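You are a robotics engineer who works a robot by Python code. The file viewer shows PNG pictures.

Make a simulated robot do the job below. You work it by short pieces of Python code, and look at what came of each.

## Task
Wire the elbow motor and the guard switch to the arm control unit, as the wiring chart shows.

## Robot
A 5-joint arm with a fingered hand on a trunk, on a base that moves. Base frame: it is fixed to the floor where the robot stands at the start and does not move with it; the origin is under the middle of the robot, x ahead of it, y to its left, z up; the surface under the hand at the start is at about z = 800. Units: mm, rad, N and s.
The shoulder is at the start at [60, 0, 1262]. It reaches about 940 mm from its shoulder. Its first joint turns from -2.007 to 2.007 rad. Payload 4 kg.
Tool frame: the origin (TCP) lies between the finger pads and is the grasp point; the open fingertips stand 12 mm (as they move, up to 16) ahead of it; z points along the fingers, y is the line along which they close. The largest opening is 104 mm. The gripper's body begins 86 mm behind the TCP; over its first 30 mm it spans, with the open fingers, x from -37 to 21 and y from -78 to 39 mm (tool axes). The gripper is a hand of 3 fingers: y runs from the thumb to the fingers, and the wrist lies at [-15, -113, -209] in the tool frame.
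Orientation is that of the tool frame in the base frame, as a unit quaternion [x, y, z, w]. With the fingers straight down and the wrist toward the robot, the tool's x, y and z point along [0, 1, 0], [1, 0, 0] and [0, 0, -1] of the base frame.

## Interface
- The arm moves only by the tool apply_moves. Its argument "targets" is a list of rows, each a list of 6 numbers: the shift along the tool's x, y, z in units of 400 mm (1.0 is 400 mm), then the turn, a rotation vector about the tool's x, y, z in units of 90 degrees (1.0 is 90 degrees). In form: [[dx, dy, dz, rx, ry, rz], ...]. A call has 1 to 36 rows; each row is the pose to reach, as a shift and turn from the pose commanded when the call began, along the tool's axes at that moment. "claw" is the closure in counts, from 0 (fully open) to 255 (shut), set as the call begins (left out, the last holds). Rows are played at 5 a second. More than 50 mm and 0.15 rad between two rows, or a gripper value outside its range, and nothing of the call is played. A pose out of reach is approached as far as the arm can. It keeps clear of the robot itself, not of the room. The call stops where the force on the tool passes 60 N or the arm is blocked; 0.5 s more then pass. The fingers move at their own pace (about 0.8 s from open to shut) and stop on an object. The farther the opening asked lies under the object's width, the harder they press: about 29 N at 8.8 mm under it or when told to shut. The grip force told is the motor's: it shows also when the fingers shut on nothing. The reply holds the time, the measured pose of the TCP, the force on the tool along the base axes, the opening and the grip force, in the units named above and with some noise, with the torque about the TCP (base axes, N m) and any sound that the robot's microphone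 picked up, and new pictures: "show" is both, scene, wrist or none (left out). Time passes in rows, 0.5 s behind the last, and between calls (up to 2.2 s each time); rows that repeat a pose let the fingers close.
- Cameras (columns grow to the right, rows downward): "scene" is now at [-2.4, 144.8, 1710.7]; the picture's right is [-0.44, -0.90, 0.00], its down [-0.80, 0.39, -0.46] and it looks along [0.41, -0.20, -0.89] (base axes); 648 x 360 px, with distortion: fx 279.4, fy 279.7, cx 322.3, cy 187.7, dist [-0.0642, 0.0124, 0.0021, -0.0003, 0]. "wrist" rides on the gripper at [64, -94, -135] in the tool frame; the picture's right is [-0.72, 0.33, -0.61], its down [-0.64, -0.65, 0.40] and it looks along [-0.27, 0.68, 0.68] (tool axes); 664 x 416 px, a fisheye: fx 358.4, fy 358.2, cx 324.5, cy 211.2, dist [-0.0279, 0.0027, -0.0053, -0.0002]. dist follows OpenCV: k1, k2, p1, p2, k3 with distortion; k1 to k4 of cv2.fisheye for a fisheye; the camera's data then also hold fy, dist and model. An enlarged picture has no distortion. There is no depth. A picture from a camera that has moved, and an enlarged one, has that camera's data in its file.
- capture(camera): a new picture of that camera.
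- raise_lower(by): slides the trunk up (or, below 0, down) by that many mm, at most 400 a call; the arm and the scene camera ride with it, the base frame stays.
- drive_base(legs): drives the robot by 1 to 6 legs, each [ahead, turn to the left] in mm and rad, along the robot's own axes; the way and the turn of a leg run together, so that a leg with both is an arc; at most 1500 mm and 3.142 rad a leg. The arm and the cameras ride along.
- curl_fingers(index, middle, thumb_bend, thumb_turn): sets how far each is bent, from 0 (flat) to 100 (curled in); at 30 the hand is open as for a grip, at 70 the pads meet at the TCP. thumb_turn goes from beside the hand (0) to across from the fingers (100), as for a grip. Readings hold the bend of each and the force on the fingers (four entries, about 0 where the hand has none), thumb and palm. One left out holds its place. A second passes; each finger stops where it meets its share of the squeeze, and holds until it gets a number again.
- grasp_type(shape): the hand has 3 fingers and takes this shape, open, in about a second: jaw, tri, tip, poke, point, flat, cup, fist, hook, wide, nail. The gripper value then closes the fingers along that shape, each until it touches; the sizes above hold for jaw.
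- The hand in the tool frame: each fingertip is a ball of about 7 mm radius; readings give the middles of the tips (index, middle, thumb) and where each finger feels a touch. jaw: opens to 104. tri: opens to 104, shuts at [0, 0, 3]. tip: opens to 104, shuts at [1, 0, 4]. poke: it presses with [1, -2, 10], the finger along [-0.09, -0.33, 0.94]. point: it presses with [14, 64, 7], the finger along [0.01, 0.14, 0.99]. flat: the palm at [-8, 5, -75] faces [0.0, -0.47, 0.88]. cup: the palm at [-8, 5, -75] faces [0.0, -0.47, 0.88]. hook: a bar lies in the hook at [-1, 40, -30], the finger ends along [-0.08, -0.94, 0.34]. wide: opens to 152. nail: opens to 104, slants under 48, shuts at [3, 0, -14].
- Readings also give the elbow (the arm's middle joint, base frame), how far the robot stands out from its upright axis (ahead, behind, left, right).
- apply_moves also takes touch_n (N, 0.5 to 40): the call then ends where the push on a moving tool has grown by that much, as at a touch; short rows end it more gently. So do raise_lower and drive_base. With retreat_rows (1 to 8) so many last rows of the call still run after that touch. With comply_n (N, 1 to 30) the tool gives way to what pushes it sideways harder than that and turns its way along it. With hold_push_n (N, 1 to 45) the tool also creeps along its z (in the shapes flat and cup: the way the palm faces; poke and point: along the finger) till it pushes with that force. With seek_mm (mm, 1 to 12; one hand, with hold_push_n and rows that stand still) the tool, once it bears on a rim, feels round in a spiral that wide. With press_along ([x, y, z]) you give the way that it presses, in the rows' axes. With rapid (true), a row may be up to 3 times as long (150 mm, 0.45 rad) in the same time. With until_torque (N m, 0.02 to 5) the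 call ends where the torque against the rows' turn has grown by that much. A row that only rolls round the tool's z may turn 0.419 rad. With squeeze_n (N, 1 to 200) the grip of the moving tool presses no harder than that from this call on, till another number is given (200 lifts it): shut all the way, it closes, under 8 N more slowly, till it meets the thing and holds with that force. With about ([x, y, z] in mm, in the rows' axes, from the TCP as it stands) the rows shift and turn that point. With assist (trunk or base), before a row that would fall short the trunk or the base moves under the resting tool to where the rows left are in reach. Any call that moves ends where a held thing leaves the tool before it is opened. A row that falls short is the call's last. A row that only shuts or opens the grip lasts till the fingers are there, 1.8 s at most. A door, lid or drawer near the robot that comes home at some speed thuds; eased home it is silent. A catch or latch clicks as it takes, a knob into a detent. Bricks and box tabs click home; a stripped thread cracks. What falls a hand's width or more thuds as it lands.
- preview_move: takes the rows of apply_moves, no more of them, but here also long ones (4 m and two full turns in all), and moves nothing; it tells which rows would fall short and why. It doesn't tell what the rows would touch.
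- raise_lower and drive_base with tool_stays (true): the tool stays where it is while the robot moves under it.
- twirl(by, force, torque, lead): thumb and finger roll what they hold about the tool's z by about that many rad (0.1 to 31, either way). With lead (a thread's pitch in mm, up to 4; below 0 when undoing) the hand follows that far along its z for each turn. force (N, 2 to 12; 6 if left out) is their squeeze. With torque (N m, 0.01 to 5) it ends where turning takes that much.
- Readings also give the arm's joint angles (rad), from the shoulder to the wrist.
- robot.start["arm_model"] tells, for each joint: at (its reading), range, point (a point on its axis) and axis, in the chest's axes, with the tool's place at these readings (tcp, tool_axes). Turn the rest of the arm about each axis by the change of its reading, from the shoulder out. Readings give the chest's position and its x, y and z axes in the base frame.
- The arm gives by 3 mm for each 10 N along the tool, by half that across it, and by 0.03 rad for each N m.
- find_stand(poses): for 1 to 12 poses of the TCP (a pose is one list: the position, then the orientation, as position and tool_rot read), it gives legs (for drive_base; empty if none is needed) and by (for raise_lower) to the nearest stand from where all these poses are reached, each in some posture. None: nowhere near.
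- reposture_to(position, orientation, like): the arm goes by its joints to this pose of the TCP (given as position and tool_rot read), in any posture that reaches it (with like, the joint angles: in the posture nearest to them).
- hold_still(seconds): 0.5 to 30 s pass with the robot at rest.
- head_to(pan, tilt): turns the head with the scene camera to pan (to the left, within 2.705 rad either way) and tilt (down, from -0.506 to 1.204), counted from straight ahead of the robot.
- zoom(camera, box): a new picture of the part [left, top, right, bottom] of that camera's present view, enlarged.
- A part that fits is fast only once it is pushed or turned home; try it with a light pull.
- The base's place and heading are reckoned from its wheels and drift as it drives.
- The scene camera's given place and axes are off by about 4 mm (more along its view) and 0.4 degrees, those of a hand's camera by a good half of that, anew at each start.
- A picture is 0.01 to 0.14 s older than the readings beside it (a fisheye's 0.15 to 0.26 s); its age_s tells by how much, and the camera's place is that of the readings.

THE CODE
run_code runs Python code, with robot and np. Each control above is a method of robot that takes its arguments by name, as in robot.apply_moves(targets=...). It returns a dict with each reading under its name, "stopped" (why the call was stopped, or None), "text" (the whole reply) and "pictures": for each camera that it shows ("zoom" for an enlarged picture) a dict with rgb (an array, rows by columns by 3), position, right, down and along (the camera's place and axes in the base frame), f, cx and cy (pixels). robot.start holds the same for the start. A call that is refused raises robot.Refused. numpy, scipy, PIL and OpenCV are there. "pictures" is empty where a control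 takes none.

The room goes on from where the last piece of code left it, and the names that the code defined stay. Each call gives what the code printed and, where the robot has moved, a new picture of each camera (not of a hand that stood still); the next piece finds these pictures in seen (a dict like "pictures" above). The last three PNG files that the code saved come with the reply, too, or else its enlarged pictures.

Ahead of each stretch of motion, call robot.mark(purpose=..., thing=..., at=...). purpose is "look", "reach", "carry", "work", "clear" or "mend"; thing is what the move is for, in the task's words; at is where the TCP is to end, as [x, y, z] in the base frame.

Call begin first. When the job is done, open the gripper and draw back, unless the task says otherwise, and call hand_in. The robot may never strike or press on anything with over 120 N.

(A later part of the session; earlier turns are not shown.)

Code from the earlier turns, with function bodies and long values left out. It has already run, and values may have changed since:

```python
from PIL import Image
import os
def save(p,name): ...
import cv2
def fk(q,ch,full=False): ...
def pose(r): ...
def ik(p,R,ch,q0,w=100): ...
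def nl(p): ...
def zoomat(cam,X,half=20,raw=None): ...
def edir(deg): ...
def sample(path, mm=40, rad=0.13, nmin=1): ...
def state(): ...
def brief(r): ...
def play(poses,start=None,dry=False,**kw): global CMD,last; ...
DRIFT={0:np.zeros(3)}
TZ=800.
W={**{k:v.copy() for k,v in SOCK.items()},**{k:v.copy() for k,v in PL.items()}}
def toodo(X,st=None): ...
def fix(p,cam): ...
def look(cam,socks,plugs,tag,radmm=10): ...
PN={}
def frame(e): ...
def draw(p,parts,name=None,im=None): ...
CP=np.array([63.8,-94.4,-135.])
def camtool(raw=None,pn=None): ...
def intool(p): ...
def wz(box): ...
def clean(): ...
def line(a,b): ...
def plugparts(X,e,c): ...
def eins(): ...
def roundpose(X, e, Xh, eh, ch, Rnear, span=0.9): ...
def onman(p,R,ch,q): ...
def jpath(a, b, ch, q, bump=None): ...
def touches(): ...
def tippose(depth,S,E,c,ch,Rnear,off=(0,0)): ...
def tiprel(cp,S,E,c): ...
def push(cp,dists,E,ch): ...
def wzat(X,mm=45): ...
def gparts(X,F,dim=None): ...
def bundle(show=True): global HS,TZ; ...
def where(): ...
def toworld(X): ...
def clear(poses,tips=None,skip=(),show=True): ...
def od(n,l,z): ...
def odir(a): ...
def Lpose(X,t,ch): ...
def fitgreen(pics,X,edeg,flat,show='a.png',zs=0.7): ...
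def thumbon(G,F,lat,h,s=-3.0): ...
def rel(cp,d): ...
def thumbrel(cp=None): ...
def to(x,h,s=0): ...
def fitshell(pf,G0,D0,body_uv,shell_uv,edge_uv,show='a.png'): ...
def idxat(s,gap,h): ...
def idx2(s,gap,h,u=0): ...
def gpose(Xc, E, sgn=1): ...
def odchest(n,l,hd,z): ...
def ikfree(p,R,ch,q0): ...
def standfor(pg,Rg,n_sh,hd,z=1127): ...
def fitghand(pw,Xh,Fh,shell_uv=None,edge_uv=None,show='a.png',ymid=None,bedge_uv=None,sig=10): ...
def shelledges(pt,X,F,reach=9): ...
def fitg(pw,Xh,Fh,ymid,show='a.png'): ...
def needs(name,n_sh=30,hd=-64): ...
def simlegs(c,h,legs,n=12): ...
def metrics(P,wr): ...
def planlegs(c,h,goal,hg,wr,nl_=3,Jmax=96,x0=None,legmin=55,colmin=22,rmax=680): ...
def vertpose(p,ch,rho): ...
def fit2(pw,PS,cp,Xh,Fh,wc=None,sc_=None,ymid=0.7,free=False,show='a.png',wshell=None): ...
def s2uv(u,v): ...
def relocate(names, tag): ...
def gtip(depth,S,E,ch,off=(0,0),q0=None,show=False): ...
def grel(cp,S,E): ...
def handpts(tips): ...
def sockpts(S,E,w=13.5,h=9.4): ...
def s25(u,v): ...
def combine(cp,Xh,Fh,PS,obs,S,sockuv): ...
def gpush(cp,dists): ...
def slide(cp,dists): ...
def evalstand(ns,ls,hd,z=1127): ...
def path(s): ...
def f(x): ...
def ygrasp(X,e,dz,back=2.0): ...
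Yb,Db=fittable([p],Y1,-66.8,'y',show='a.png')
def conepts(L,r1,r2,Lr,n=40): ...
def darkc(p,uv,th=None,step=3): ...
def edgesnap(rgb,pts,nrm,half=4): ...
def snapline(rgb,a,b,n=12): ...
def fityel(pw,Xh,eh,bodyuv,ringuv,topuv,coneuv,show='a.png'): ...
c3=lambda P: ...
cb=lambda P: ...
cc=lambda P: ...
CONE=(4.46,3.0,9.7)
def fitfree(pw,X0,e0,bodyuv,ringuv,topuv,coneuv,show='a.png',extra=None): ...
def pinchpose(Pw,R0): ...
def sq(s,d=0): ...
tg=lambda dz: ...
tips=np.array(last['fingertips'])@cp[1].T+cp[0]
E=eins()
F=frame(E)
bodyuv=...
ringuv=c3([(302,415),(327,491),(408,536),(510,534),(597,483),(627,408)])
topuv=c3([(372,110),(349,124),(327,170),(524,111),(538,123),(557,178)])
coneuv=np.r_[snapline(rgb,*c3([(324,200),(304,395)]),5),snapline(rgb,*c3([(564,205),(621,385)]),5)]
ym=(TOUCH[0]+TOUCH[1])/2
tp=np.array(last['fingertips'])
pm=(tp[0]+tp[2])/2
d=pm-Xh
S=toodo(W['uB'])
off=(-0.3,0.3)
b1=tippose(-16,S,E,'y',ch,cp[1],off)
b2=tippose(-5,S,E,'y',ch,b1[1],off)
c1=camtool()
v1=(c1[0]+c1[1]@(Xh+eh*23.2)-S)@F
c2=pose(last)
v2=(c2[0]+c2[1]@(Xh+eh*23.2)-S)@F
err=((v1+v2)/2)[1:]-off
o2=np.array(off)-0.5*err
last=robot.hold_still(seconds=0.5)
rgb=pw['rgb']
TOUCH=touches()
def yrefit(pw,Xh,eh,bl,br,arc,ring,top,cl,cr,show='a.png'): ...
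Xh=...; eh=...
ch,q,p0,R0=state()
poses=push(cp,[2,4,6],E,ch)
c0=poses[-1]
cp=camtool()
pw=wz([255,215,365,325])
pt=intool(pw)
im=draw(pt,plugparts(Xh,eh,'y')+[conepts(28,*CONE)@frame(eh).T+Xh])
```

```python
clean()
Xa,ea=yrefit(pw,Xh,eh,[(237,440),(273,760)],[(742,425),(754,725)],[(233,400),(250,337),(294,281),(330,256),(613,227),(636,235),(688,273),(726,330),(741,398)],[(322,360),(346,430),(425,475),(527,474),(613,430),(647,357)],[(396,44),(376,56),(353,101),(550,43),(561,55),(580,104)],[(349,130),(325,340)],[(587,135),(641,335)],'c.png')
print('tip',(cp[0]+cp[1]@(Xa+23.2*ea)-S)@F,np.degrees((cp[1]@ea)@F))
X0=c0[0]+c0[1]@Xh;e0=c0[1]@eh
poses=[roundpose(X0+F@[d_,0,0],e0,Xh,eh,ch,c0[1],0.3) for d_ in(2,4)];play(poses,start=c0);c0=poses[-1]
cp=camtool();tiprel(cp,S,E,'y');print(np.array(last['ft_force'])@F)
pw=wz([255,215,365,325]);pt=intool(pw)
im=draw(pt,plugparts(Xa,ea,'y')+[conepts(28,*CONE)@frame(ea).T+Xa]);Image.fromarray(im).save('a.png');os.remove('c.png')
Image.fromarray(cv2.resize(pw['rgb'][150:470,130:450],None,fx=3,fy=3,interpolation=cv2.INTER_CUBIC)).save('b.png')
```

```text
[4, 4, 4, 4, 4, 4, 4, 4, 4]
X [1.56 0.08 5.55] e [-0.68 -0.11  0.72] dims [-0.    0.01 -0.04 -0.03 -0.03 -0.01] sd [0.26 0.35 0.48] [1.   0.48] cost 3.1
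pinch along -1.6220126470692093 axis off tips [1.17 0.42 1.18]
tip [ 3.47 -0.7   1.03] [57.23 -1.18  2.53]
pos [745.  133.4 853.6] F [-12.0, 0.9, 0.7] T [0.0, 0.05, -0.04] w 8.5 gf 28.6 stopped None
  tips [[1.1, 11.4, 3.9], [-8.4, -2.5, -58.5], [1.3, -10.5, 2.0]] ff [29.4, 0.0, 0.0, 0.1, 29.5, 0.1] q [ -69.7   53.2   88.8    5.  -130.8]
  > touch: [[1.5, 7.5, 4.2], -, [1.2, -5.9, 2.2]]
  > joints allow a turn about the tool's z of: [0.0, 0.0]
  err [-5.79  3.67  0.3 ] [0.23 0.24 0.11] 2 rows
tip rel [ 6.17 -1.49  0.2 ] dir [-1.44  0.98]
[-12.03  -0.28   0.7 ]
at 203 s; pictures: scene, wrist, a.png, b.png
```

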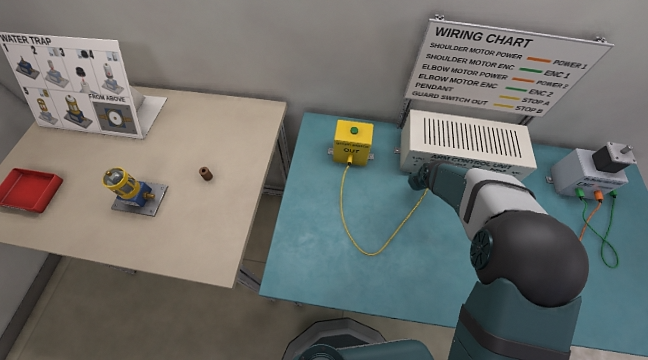

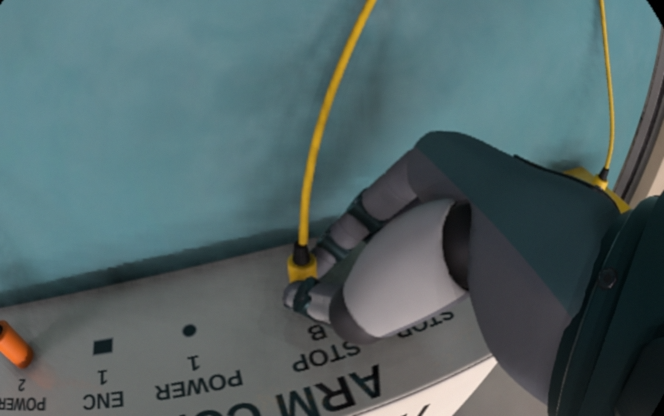

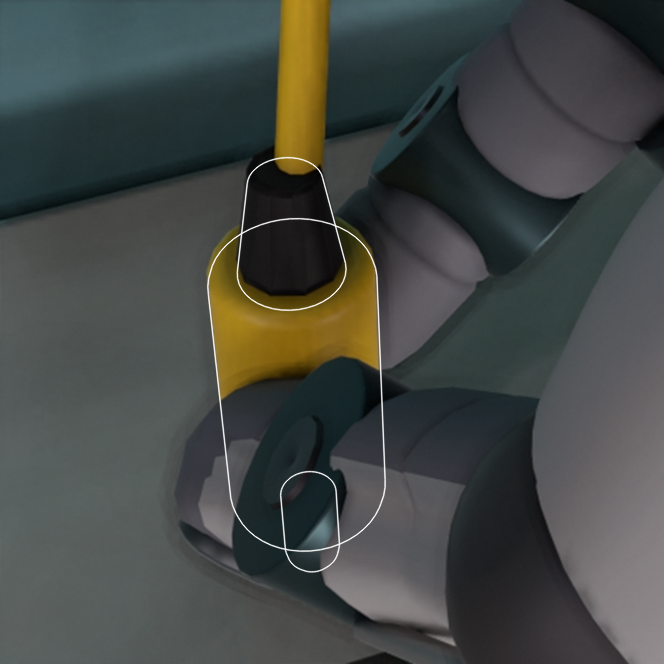

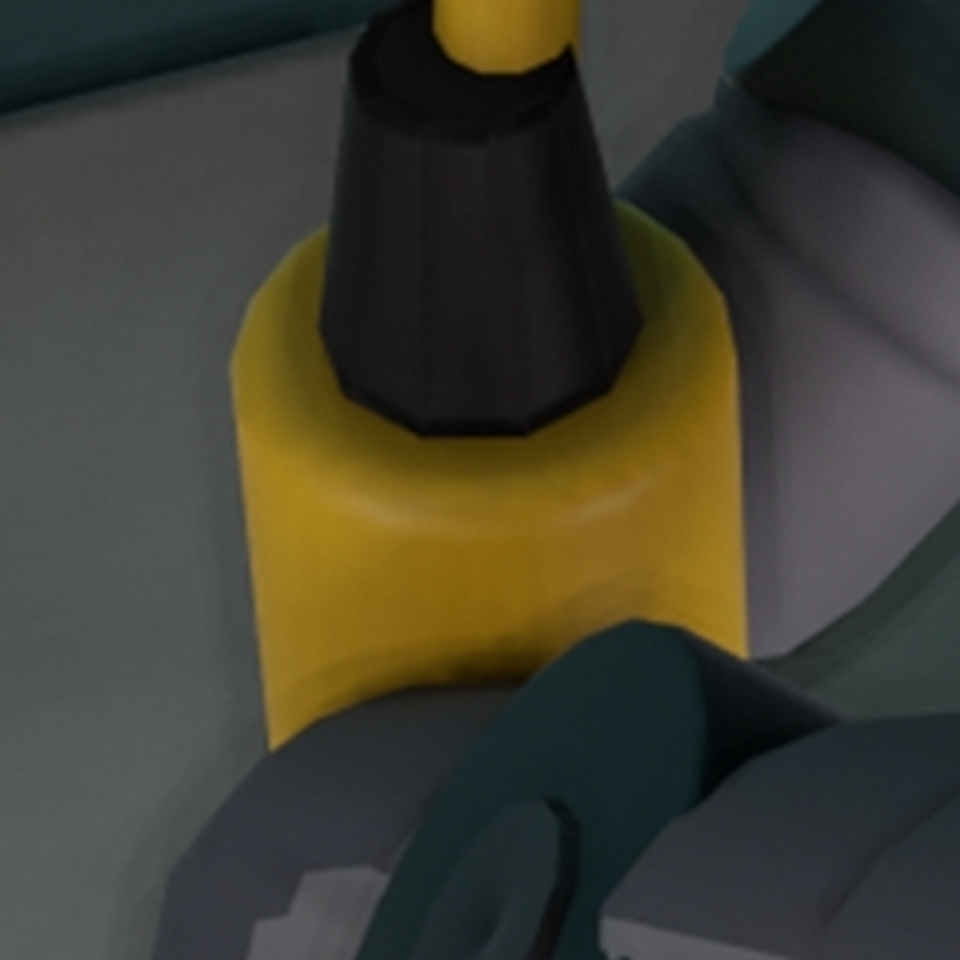

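```python
clean()
X0=c0[0]+c0[1]@Xh;e0=c0[1]@eh
poses=[roundpose(X0+F@[d_,0,-0.05*d_],e0,Xh,eh,ch,c0[1],0.3) for d_ in(2,4,5.5)];play(poses,start=c0,touch_n=8);c0=poses[-1]
cp=camtool();tiprel(cp,S,E,'y');print(np.array(last['ft_force'])@F)
pw=wz([255,215,365,325]);pt=intool(pw)
im=draw(pt,plugparts(Xa,ea,'y')+[conepts(28,*CONE)@frame(ea).T+Xa]);Image.fromarray(im).save('a.png')
```

```text
pos [748.6 132.5 854. ] F [-15.9, 0.5, 3.0] T [0.02, 0.03, -0.04] w 8.6 gf 29.7 stopped None
  tips [[1.1, 11.4, 3.9], [-8.4, -2.5, -58.5], [1.3, -10.5, 2.0]] ff [27.4, 0.0, 0.1, 0.0, 30.4, 0.0] q [ -69.7   53.9   87.4    5.8 -130.8]
  > touch: [[1.1, 6.9, 3.7], -, [2.0, -6.4, 3.2]]
  > joints allow a turn about the tool's z of: [0.0, 0.0]
  > heard: snap
  err [-7.66  3.3   0.97] [0.24 0.38 0.04] 3 rows
tip rel [10.89 -1.06  0.39] dir [-1.37  0.9 ]
[-15.87  -1.05   3.  ]
at 204 s; pictures: scene, wrist, a.png
```

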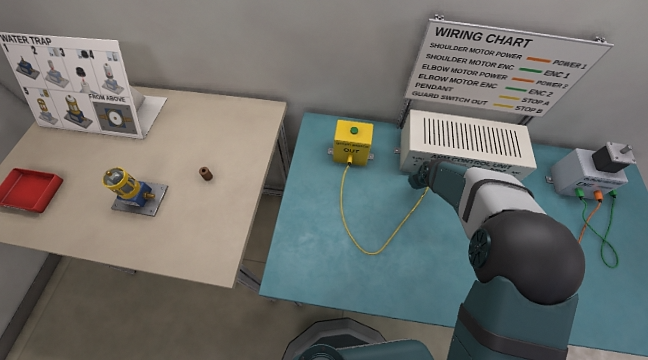

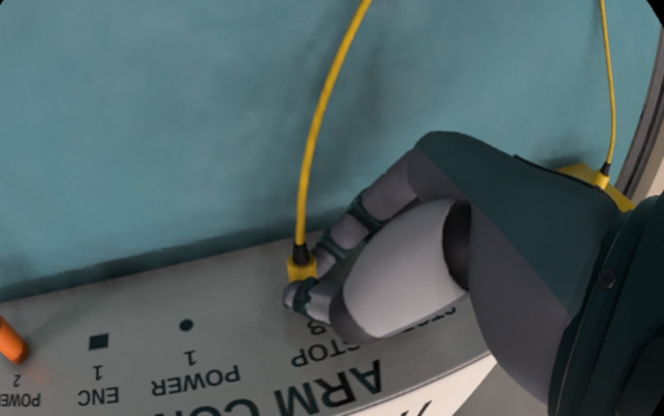

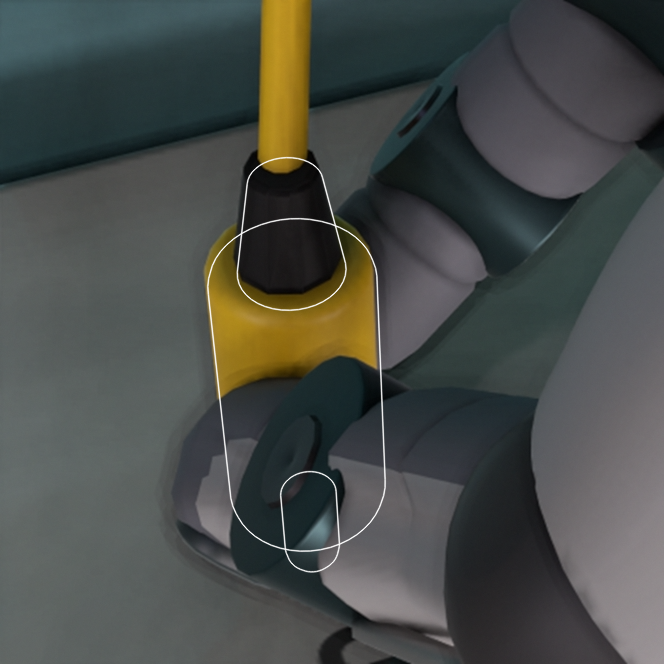

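```python
clean()
X0=c0[0]+c0[1]@Xh
poses=[roundpose(X0+F@[-d_,0,0.03*d_],e0,Xh,eh,ch,c0[1],0.3) for d_ in(4,8,11.5,11.5,11.5)];play(poses,start=c0);c0=poses[-1]
cp=camtool();tiprel(cp,S,E,'y');print(np.array(last['ft_force'])@F)
```

```text
pos [744.9 131.7 854.3] F [4.4, -1.4, 0.8] T [0.0, -0.04, -0.04] w 8.7 gf 29.3 stopped None
  tips [[0.9, 10.6, 4.7], [-8.4, -2.5, -58.5], [-2.7, -11.0, 2.2]] ff [22.9, 0.0, 0.0, 0.0, 22.2, 0.1] q [ -69.6   53.    89.2    4.2 -131. ]
  > mean force: [4.14, -1.56, 0.26]
  > touch: [[1.9, 5.0, 4.1], -, [0.1, -6.6, 3.1]]
  > joints allow a turn about the tool's z of: [0.0, 0.0]
  err [0.08 1.38 0.93] [-0.03 -0.22  0.08] 5 rows
tip rel [ 8.52 -1.14  2.05] dir [-1.25  1.5 ]
[ 4.52 -0.96  0.8 ]
at 205 s; pictures: scene, wrist
```

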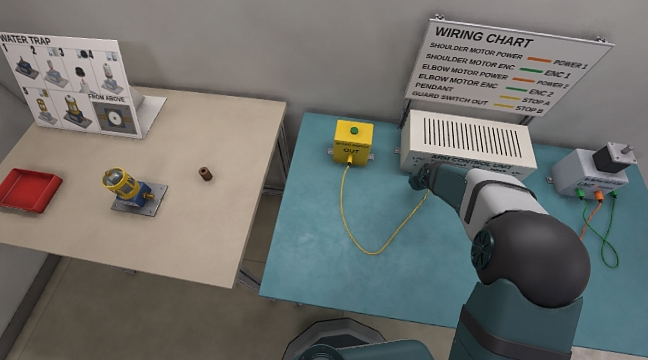

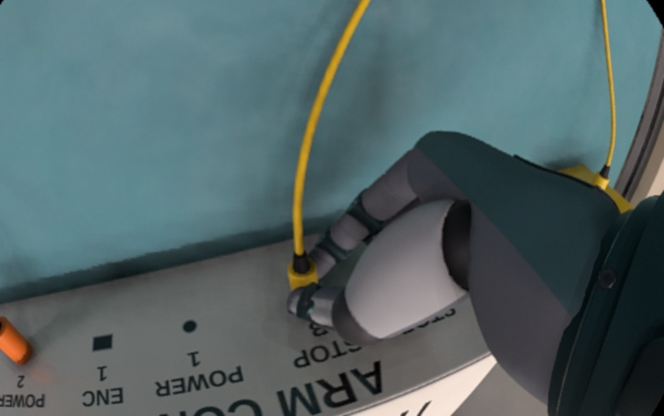

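```python
clean();ch,q,p0,R0=state();c,h=where()
G1=toodo(W['g1']);print(nl(W['g1']))
GN=np.array([790.2,-422.3,807.3])
for d_,th in((180,0),(200,0),(220,0),(240,0),(230,0.1),(250,0.15),(260,0.2)):
    P=simlegs(c,h,[[d_,th]]);cA=odchest(*P[-1],1126)
    pg,Rg,a=Lpose(od(GN[0]-3.5,GN[1],810),np.radians(62),cA);qq,er,ea=ikfree(pg,Rg,cA,np.radians([-35,75,35,0,110]))
    print(d_,th,P[-1].round(1),'yaw',round(a,1),np.degrees(qq).round(1),round(er,2),{k:v[0::2] for k,v in clear([(pg,Rg)],tips=[[0,17,4],[-8,-3,-50],[0,-18,3]],show=False).items() if v[0]<30})
```

```text
base centre n,l,z [  40.89  340.12 1126.3 ] heading -73.85
[ 790.73 -422.27  807.38]
180 0 [ 91.  167.2 -73.8] yaw -0.2 [-33.1  90.1  38.5 -16.6  72.3] 0.0 {'motor': (5.2, 9), 'table': (2.4, 1), 'oM': (15.1, 22)}
200 0 [ 96.5 148.  -73.8] yaw 0.5 [-33.9  85.8  47.9 -21.6  72.3] 0.0 {'motor': (5.9, 9), 'table': (2.4, 1), 'oM': (16.1, 22)}
220 0 [102.1 128.8 -73.8] yaw 1.3 [-34.6  82.5  55.2 -25.7  72.3] 0.0 {'motor': (6.6, 9), 'table': (2.4, 1), 'oM': (17.1, 22)}
240 0 [107.6 109.6 -73.8] yaw 2.1 [-35.4  79.8  61.4 -29.2  72.3] 0.0 {'motor': (7.4, 9), 'table': (2.4, 1), 'oM': (18.3, 22)}
230 0.1 [115.8 122.8 -68.1] yaw 0.6 [-28.3  79.5  62.2 -29.7  72.3] 0.0 {'motor': (6.0, 9), 'table': (2.4, 1), 'oM': (16.3, 22)}
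250 0.15 [128.1 106.1 -65.3] yaw 0.8 [-25.6  76.5  69.5 -33.9  72.3] 0.0 {'motor': (6.2, 9), 'table': (2.4, 1), 'oM': (16.5, 22)}
260 0.2 [137.6  99.2 -62.4] yaw 0.5 [-22.4  74.9  73.5 -36.3  72.3] 0.0 {'motor': (5.9, 9), 'table': (2.4, 1), 'oM': (16.1, 22)}
at 205 s; pictures: none, as the robot has not moved
```

```python
P=simlegs(c,h,[[195,0]]);cA=odchest(*P[-1],1126.3)
pg,Rg,a=Lpose(od(655,-405,905),np.radians(55),cA);qA=ikfree(pg,Rg,cA,np.radians([-35,60,70,-20,72]))[0];print(a,np.degrees(qA))
qs=ik(*c0,ch,q)[0]
c1=(c0[0]+E*2.5,c0[1]);back=-40*c0[1][:,2]+[0,0,25]
pA,RA=fk(qA,ch)
def g(s,frac=0.22):
    s2=np.clip((s-frac*0.55)/(1-frac*0.55),0,1);s2=s2*s2*(3-2*s2)*0.4+s2*0.6;k=np.clip(s/frac,0,1)
    qq=qs+(qA-qs)*s2;pa=c1[0]+back
    p_=pa+(pA-pa)*s2+(np.array([0,0,25.])-E*45)*np.sin(np.pi*s2)-back*(1-k)**2
    return p_,onman(p_,fk(qq,ch)[1],ch,qq)[0]
poses=[c1]+sample(g,mm=34,rad=0.138);print(len(poses));clear(poses[3:],tips=[[0,20,4],[-8,-3,-50],[0,-21,3]])
print([np.round(nl(toworld(p_+R_@[0,20,4])[0])).tolist() for p_,R_ in poses[:12]])
P_,r_=handpts(np.array([[0,20,4],[-8,-3,-50],[0,-21,3.]]));print([int(((P_@R_.T+p_)[:,2]-r_).min()) for p_,R_ in poses])
play(poses,start=c0,dry=True)
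```

```text
-3.1308135413242373 [-28.1   55.1   91.55 -29.38  67.15]
33
{'unit': (40.8, 0, 0)}
[[736.0, 205.0, 836.0], [727.0, 211.0, 849.0], [711.0, 220.0, 872.0], [700.0, 208.0, 881.0], [692.0, 195.0, 887.0], [686.0, 181.0, 891.0], [680.0, 167.0, 894.0], [674.0, 153.0, 898.0], [668.0, 138.0, 902.0], [663.0, 123.0, 905.0], [657.0, 107.0, 908.0], [652.0, 92.0, 912.0]]
[826, 839, 863, 873, 879, 883, 887, 891, 894, 898, 901, 904, 907, 910, 912, 914, 914, 913, 913, 912, 910, 909, 908, 906, 905, 904, 902, 901, 900, 899, 898, 897, 897]
33 rows; every row is in reach
fingertips at the last pose, as now bent (base frame): [[575.0, -275.0, 904.0], [520.0, -255.0, 933.0], [574.0, -254.0, 903.0]]
at 205 s; pictures: scene, wrist
```

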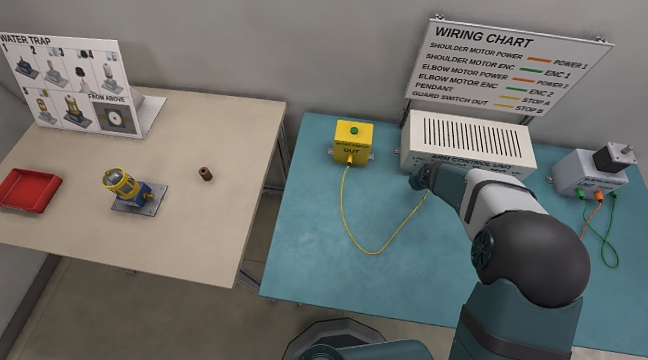

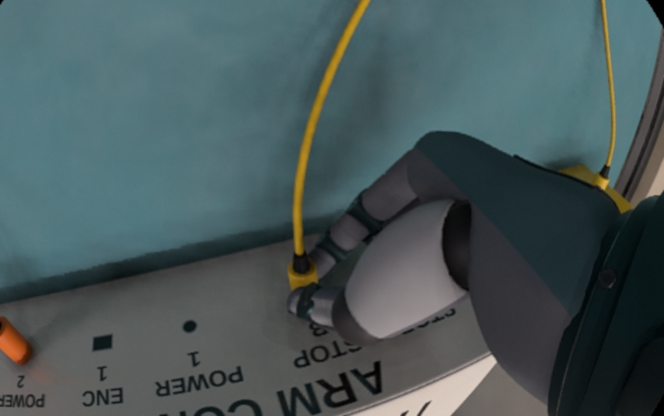

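```python
robot.mark(purpose='clear',thing='yellow lead plug in STOP B',at=[float(v) for v in poses[-1][0]])
r=play([c1]+poses,start=c0,claw=200)
pz=fix(zoomat('scene',S-E*12,16),'scene');draw(pz,plugparts(S-E*14,E,'y'),'a.png')
if r is not None and r['stopped'] is None:
    robot.mark(purpose='reach',thing='green lead plug for ENC 2',at=[float(v) for v in toodo(W['g1'])])
    last=robot.drive_base(legs=[[195,0]]);brief(last);CMD=None
    STAND=6;DRIFT[6]=DRIFT[5].copy();where()
```

```text
pos [ 571.4 -264.7  902.9] F [0.1, 0.2, -0.7] T [-0.01, -0.01, 0.0] w 24.2 gf 0.0 stopped None
  tips [[0.1, 18.7, 3.7], [-8.9, -3.6, -47.3], [-0.2, -18.7, 2.9]] ff [0.0, 0.2, 0.0, 0.0, 0.0, 0.0] q [-28.3  55.3  91.3 -29.2  67. ]
  > joints allow a turn about the tool's z of: [0.0, 0.0]
  err [-0.24  1.73 -3.42] [0.1  0.18 0.36] 34 rows
pos [ 608.5 -458.   905.5] F [-0.5, -0.1, 0.2] T [-0.03, -0.03, -0.01] w 24.2 gf 0.1 stopped None
  tips [[0.1, 18.7, 3.7], [-8.9, -3.6, -47.3], [-0.2, -18.7, 2.9]] ff [0.0, 0.0, 0.1, 0.0, 0.1, 0.1] q [-28.4  55.2  91.4 -29.2  67.1]
base centre n,l,z [  94.61  151.35 1126.9 ] heading -73.85
at 214 s; pictures: scene, wrist, a.png
```

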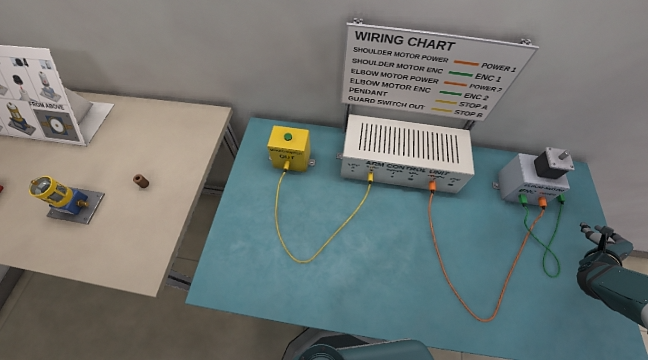

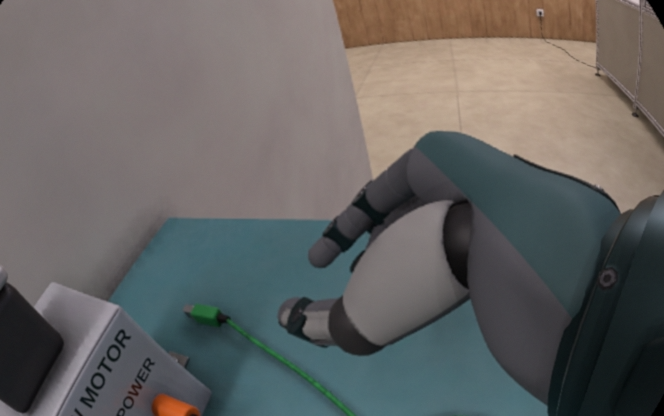

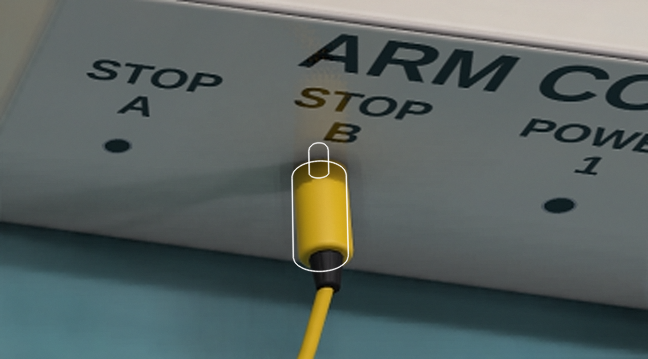

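```python
clean()
last=robot.hold_still(seconds=0.5)
look('scene',['uA','uP1','uE1','uE2'],[],'s6',radmm=9);bundle();where()
G1=toodo(W['g1']);psn=fix(zoomat('scene',G1,12),'scene');pwn=wzat(G1,40)
fitgreen([psn],G1,-5,False,None);fitgreen([pwn],G1,-5,False,None)
G1,D1=fitgreen([psn,pwn],G1,-5,False,'a.png')
```

```text
uA [330.6 178.9] off mm [ 1.7 -0.2] area mm2 19.4 0.99
uP1 [327.3 175. ] off mm [ 1.9 -0.2] area mm2 26.7 1.0
uE1 [329.8 181.2] off mm [ 1.8 -0.2] area mm2 73.4 0.96
uE2 [329.2 178.1] off mm [ 1.6 -0.5] area mm2 81.5 0.96
cal {'scene': array([ 1.17, -3.52,  0.82,  0.3 , -0.03, -0.18]), 'wrist': array([-0.15, -0.3 ,  0.23, -0.04, -0.08,  0.2 ])}
table 799.8 hs 49.79 [0.78 0.43] drift [ 1.93 -5.34  0.01] s5d [ 0.19 -0.33  0.05  0.03  0.02 -0.01]
rms 0.13 []
unit normal -5.370902429539143
base centre n,l,z [  93.09  154.71 1125.1 ] heading -73.91
green [ 739.5  -490.43  807.42] n,l [ 785.62 -422.25  807.42] dir -5.47 rel 0.04 cost 24.1 of 108
green [ 743.34 -490.76  808.29] n,l [ 789.47 -422.22  808.29] dir -4.54 rel 0.97 cost 5.9 of 163
green [ 744.7  -491.5   806.85] n,l [ 790.9  -422.83  806.85] dir -5.17 rel 0.34 cost 28.2 of 270
at 215 s; pictures: scene, wrist, obs_scene.png, a.png
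```

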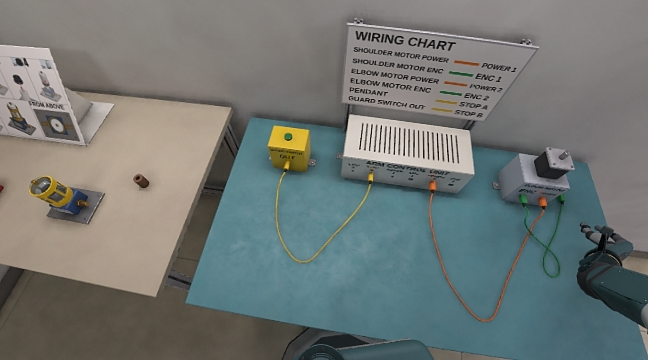

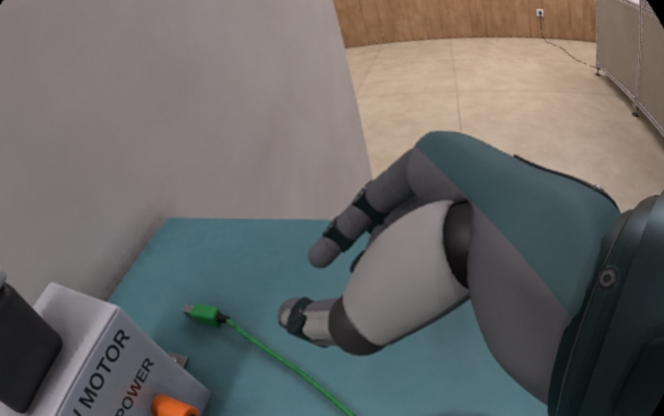

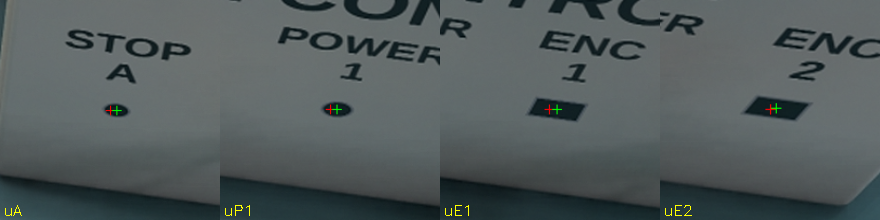

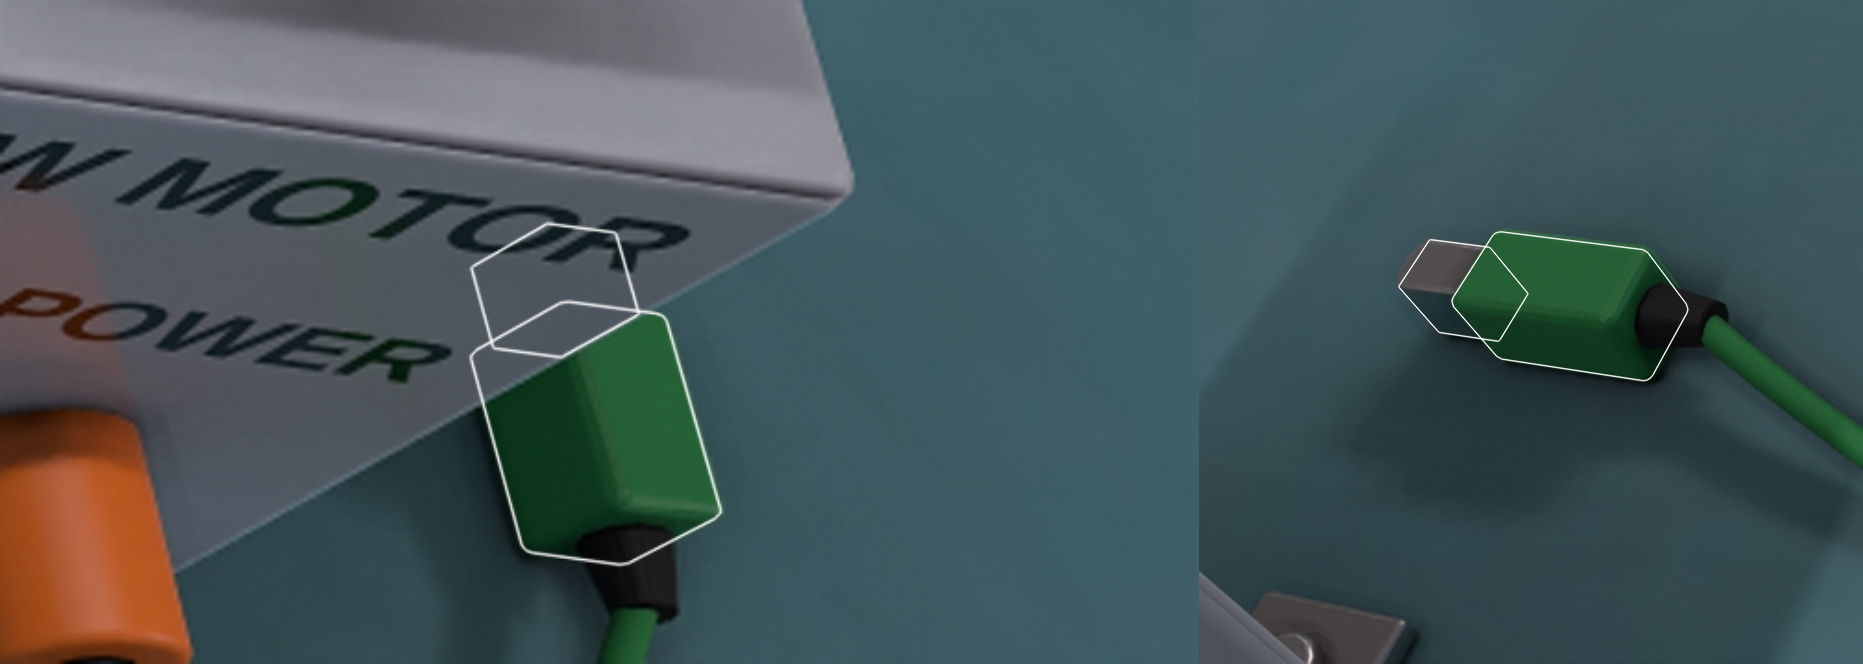

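```python
clean();ch,q,p0,R0=state();cp=camtool()
G1=od(790.5,-422.4,TZ+7.5);eG=odir(0.6);latG=frame(eG)[:,1]
def ggrasp(dz,lat_=0,back=3.5):
    p_,R_,a=Lpose(G1-eG*back+latG*lat_+[0,0,dz],np.radians(62),ch);return p_,R_
pb=ggrasp(3+22,-2);print(Lpose(G1-eG*3.5+[0,0,3],np.radians(62),ch)[2])
g,qb=jpath(cp,pb,ch,q,bump=lambda s:(-latG*14+[0,0,8])*np.sin(np.pi*s));poses=sample(g,mm=24,rad=0.1);print(np.degrees(qb),len(poses));clear(poses)
robot.mark(purpose='reach',thing='green lead plug for ENC 2',at=[float(v) for v in ggrasp(3)[0]])
play(poses,start=cp,claw=210);c0=poses[-1]
last=robot.hold_still(seconds=0.5);brief(last)
cp=camtool();pwn=wzat(G1,40);Gb,Db=fitgreen([pwn],G1,-5,False,'a.png',zs=0.2)
tips=np.array(last['fingertips'])@cp[1].T+cp[0];print((tips-Gb)@frame(edir(Db)))
save(fix(zoomat('scene',od(740,-370,850),35),'scene'),'b.png')
```

```text
0.31631003386683787
[-33.64  83.73  47.7  -19.41  72.27] 8
{'motor': (7.3, 7, 9), 'table': (24.5, 7, 1), 'oM': (21.8, 7, 10)}
pos [ 737.4 -493.2  832.3] F [1.2, 0.1, 0.1] T [-0.01, -0.02, -0.01] w 19.3 gf 0.0 stopped None
  tips [[0.0, 15.8, 3.7], [-8.9, -3.6, -47.3], [-0.3, -16.8, 3.0]] ff [0.0, 0.0, 0.1, 0.0, 0.0, 0.0] q [-33.8  84.   47.4 -19.1  72.5]
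  > joints allow a turn about the tool's z of: [0.0, 0.0]
  err [-0.49 -1.03 -1.28] [ 0.26  0.08 -0.03] 8 rows
pos [ 737.  -493.6  832.6] F [-0.1, 0.6, 0.4] T [-0.01, -0.02, -0.05] w 19.3 gf 0.1 stopped None
  tips [[0.0, 15.8, 3.7], [-8.9, -3.6, -47.3], [-0.3, -16.8, 3.0]] ff [0.1, 0.1, 0.1, 0.0, 0.1, 0.0] q [-33.7  84.   47.4 -19.2  72.5]
  > mean force: [0.15, -0.15, 0.0]
Traceback (most recent call last):
  File "code154", line 10, in <module>
    cp=camtool();pwn=wzat(G1,40);Gb,Db=fitgreen([pwn],G1,-5,False,'a.png',zs=0.2)
                                       ~~~~~~~~^^^^^^^^^^^^^^^^^^^^^^^^^^^^^^^^^^
  File "code59", line 4, in fitgreen
    B=boxpts(*dim[:3]);C=[contour(p,X,'g',3) for p in pics]
                          ~~~~~~~^^^^^^^^^^^
  File "code34", line 12, in contour
    cs=max(cv2.findContours(best[1].astype(np.uint8),cv2.RETR_EXTERNAL,cv2.CHAIN_APPROX_NONE)[0],key=len).reshape(-1,2).astype(float)
                            ~~~~^^^
TypeError: 'NoneType' object is not subscriptable
at 217 s; pictures: scene, wrist, 763_zoom.png
```

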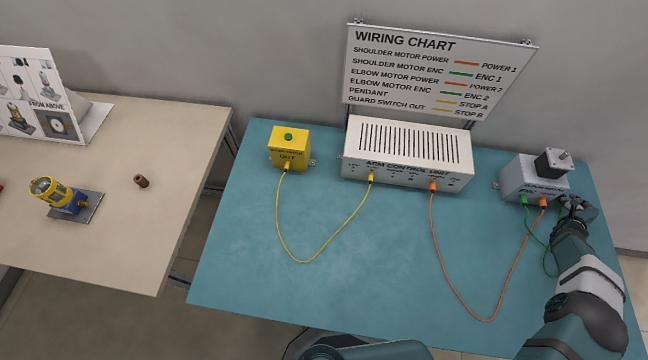

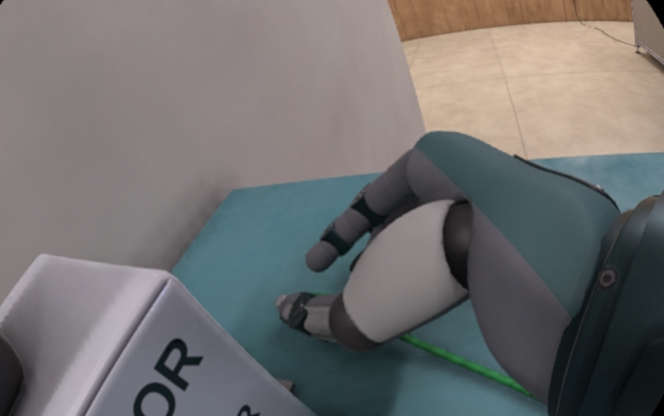

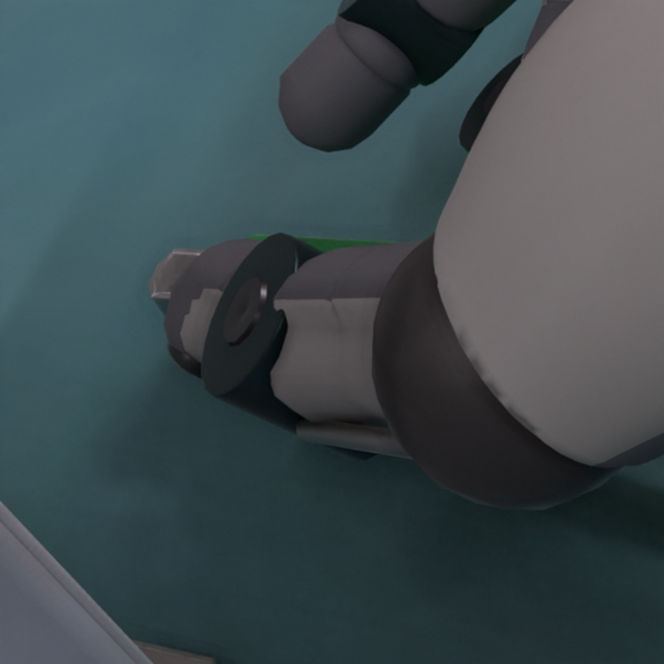

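```python
clean()
draw(pwn,gparts(G1,frame(eG)),'a.png')
tips=np.array(last['fingertips'])@cp[1].T+cp[0];print((tips-G1)@frame(eG));c2=pose(last);print((np.array(last['fingertips'])@c2[1].T+c2[0]-G1)@frame(eG))
psn=fix(zoomat('scene',od(750,-385,850),28),'scene');draw(psn,gparts(G1,frame(eG)),'b.png');Image.open('b.png').resize((1296,718),Image.BICUBIC).save('b.png')
```

```text
[[ -2.58 -15.58  23.55]
 [-51.65   4.05  39.78]
 [ -3.12  17.02  23.8 ]]
[[ -3.94 -18.99  23.5 ]
 [-53.02   0.69  39.62]
 [ -4.46  13.61  23.71]]
at 217 s; pictures: a.png, b.png
```

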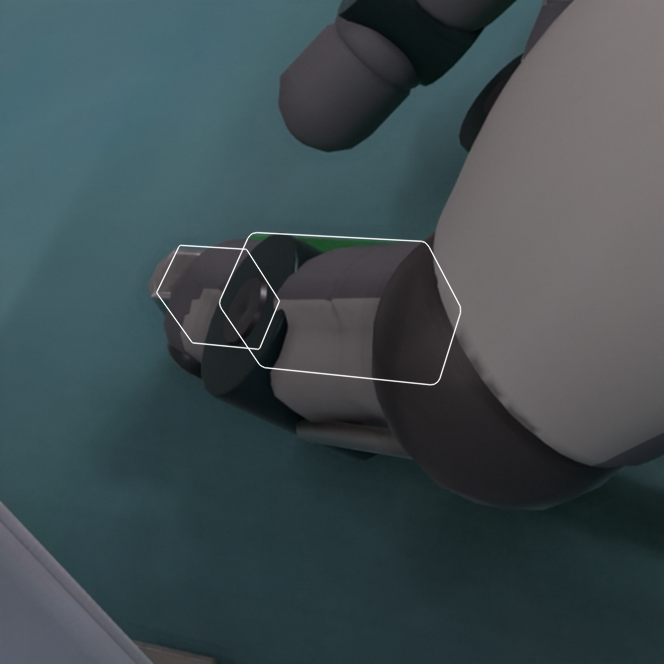

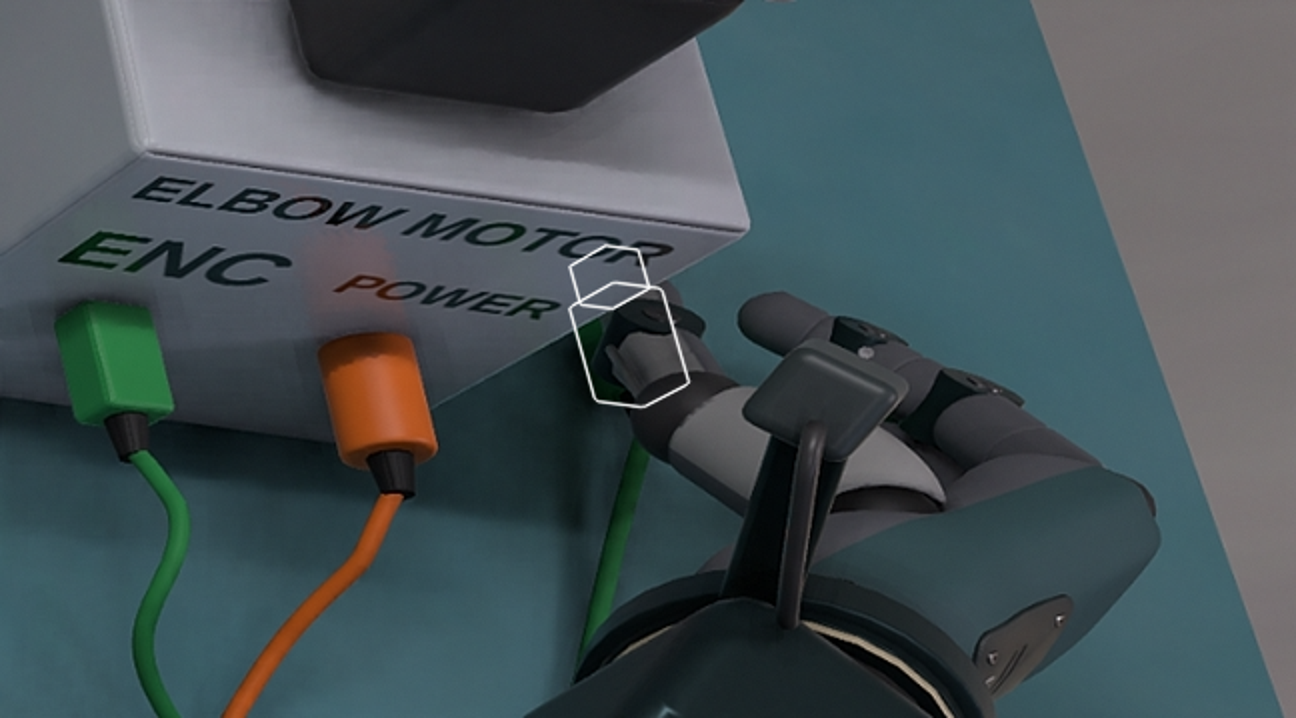

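```python
clean()
for i in range(3):
    c_=camtool();print(c_[0],(c_[0]-G1)@frame(eG))
pt=intool(wz([255,265,375,385]))
Xg=cp[1].T@(G1-cp[0]);Fg=cp[1].T@frame(eG)
im=draw(pt,gparts(Xg,Fg));Image.fromarray(cv2.resize(im[100:500,0:500],None,fx=2.5,fy=2.5,interpolation=cv2.INTER_CUBIC)).save('a.png');print(Xg,pwn['position'],cp[0]+cp[1]@CP)
```

```text
[ 738.64 -490.32  832.68] [-5.74  0.23 25.38]
[ 738.64 -490.32  832.68] [-5.74  0.23 25.38]
[ 738.64 -490.32  832.68] [-5.74  0.23 25.38]
[-19.7    0.34  17.  ] [ 658.69 -389.12  953.15] [ 658.5 -388.8  953. ]
at 217 s; pictures: a.png
```

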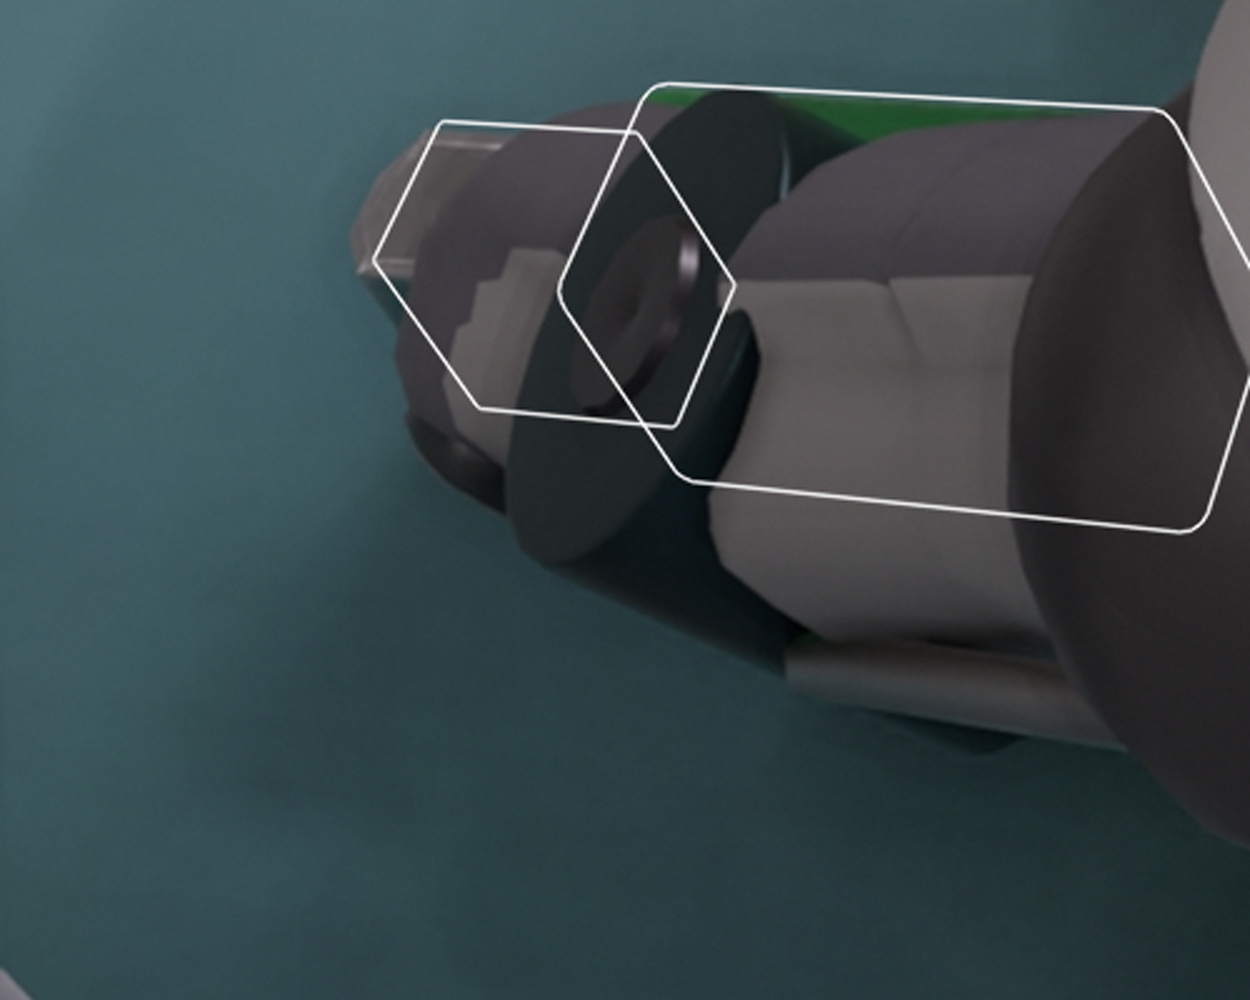

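```python
clean();ch,q,p0,R0=state()
poses=[ggrasp(dz,0.3,3.2) for dz in(19,14,9,6,4,2,0.5)]
play(poses,start=cp,touch_n=2)
cp=camtool();tips=np.array(last['fingertips'])@cp[1].T+cp[0];print((tips-G1)@frame(eG))
pt=intool(wz([255,215,365,325]));draw(pt,gparts(cp[1].T@(G1-cp[0]),cp[1].T@frame(eG)),'a.png')
```

```text
pos [ 738.2 -491.6  809.4] F [0.6, 0.1, 1.6] T [0.06, -0.04, 0.03] w 19.9 gf 0.0 stopped stopped in row 7: the force on the tool changed by as much as was asked; the commanded pose now lies on the row's line, as far along as the tool got
  tips [[0.0, 15.8, 3.7], [-8.9, -3.6, -47.3], [1.1, -17.0, 2.8]] ff [0.0, 0.0, 0.0, 0.1, 1.4, 0.0] q [-33.7  88.1  43.3 -19.5  72.2]
  > touch: [-, -, [-4.9, -19.2, 10.8]]
  > joints allow a turn about the tool's z of: [0.0, 0.0]
  > stopped in row 7: the force on the tool changed by as much as was asked; the commanded pose now lies on the row's line, as far along as the tool got
  err [-0.19 -1.68  0.32] [-0.02 -0.16  0.08] 7 rows
[[ -1.71 -17.66   1.73]
 [-50.89   2.05  17.52]
 [ -1.84  15.15   2.98]]
at 220 s; pictures: scene, wrist, a.png
```

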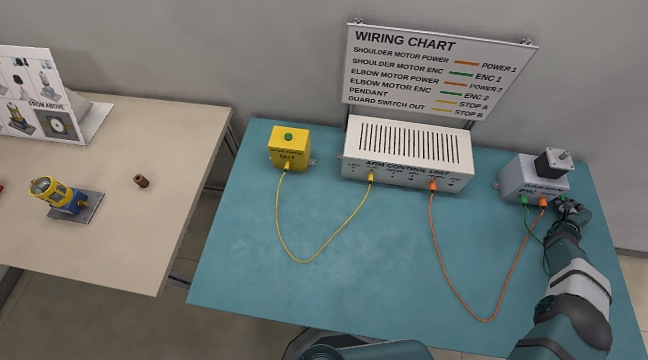

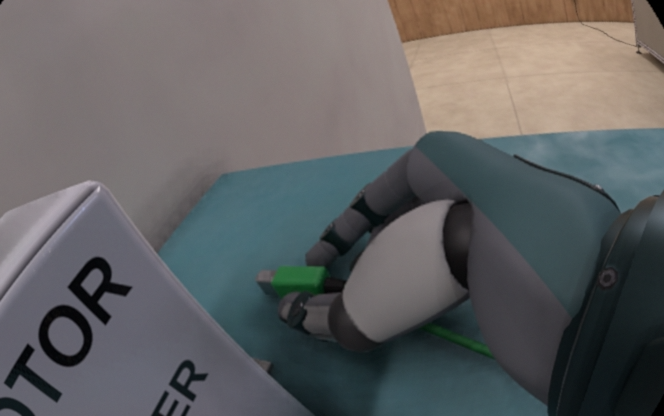

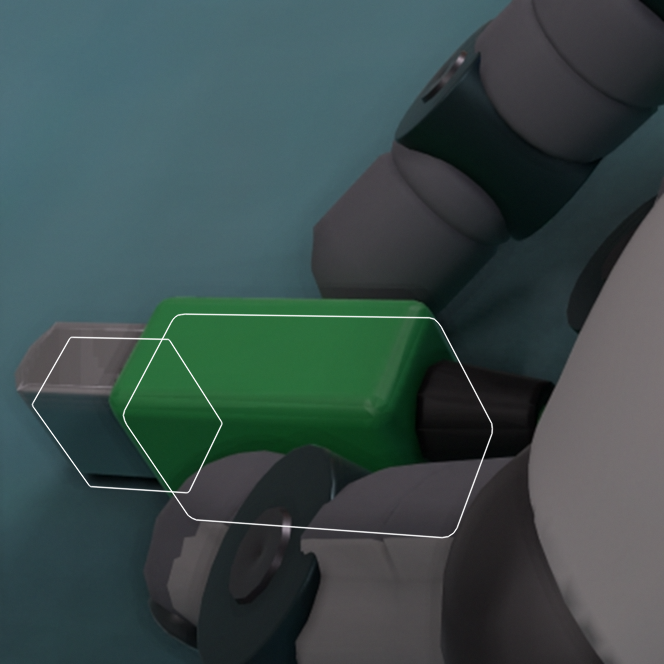

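```python
clean()
Xh=cp[1].T@(G1+eG*1.3-latG*1.8-cp[0]);Fh=cp[1].T@frame(eG);print(Xh,Fh)
last=robot.apply_moves(targets=[[0]*6]*4,claw=255);brief(last)
cp=camtool();ch,q,p0,R0=state()
robot.mark(purpose='carry',thing='green lead plug to ENC 2',at=[float(v) for v in toodo(W['uE2'])])
poses=[(cp[0]+[0,0,z_],cp[1]) for z_ in(5,12)];play(poses,start=cp);c0=poses[-1]
last=robot.hold_still(seconds=0.5);brief(last)
pw=wz([255,215,365,325]);tp=np.array(last['fingertips']);Xh,Fh=fitg(pw,Xh,Fh,(tp[0,1]+tp[2,1])/2);needs('uE2',60,-72)
```

```text
[-0.1  -0.08  7.07] [[ 0.47  0.    0.88]
 [-0.   -1.    0.  ]
 [ 0.88 -0.01 -0.47]]
pos [ 738.2 -491.6  809.2] F [-0.6, 0.0, 0.6] T [0.02, 0.0, -0.01] w 11.1 gf 12.5 stopped None
  tips [[1.7, 10.8, 4.7], [-7.7, -3.3, -56.4], [1.4, -10.8, 2.2]] ff [11.7, 0.0, 0.0, 0.1, 12.2, 0.1] q [-33.7  88.1  43.2 -19.5  72.2]
  > mean force: [0.14, 0.34, 0.87]
  > touch: [[0.7, 7.1, 3.1], -, [1.4, -6.7, 3.1]]
  > joints allow a turn about the tool's z of: [0.0, 0.0]
pos [ 737.7 -493.6  821.1] F [-0.8, 0.7, -0.4] T [-0.04, -0.03, 0.0] w 10.8 gf 12.5 stopped None
  tips [[1.7, 10.8, 4.7], [-7.9, -2.1, -58.2], [1.1, -13.8, 3.1]] ff [11.1, 0.0, 0.0, 0.1, 11.2, 0.0] q [-33.6  86.3  44.9 -19.3  72.1]
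  > touch: [[0.6, 6.2, 3.6], -, [0.4, -6.0, 3.3]]
  > joints allow a turn about the tool's z of: [0.0, 0.0]
  err [-1.68 -1.05 -1.37] [-0.04  0.16 -0.08] 2 rows
pos [ 737.9 -493.6  821.1] F [0.0, -0.1, -0.1] T [-0.01, -0.01, -0.01] w 11.0 gf 13.6 stopped None
  tips [[1.7, 10.8, 4.7], [-7.9, -2.1, -58.2], [1.7, -11.5, 2.7]] ff [11.8, 0.0, 0.0, 0.0, 11.8, 0.1] q [-33.6  86.3  44.9 -19.3  72.1]
  > mean force: [-0.1, 0.01, -0.25]
  > touch: [[2.1, 7.3, 3.6], -, [2.0, -5.4, 3.1]]
Xh [ 1.6  -0.42  4.3 ] t 62.02 nose toward +y -2.24 roll -1.45 twist -2.33 tip [13.56 -1.41 26.8 ] cost 5.7
uE2 centre [  41. -357.] q [-101.81   65.31   79.15  -16.2   182.98] (8.1, 0, 3)
at 223 s; pictures: scene, wrist, a.png
```

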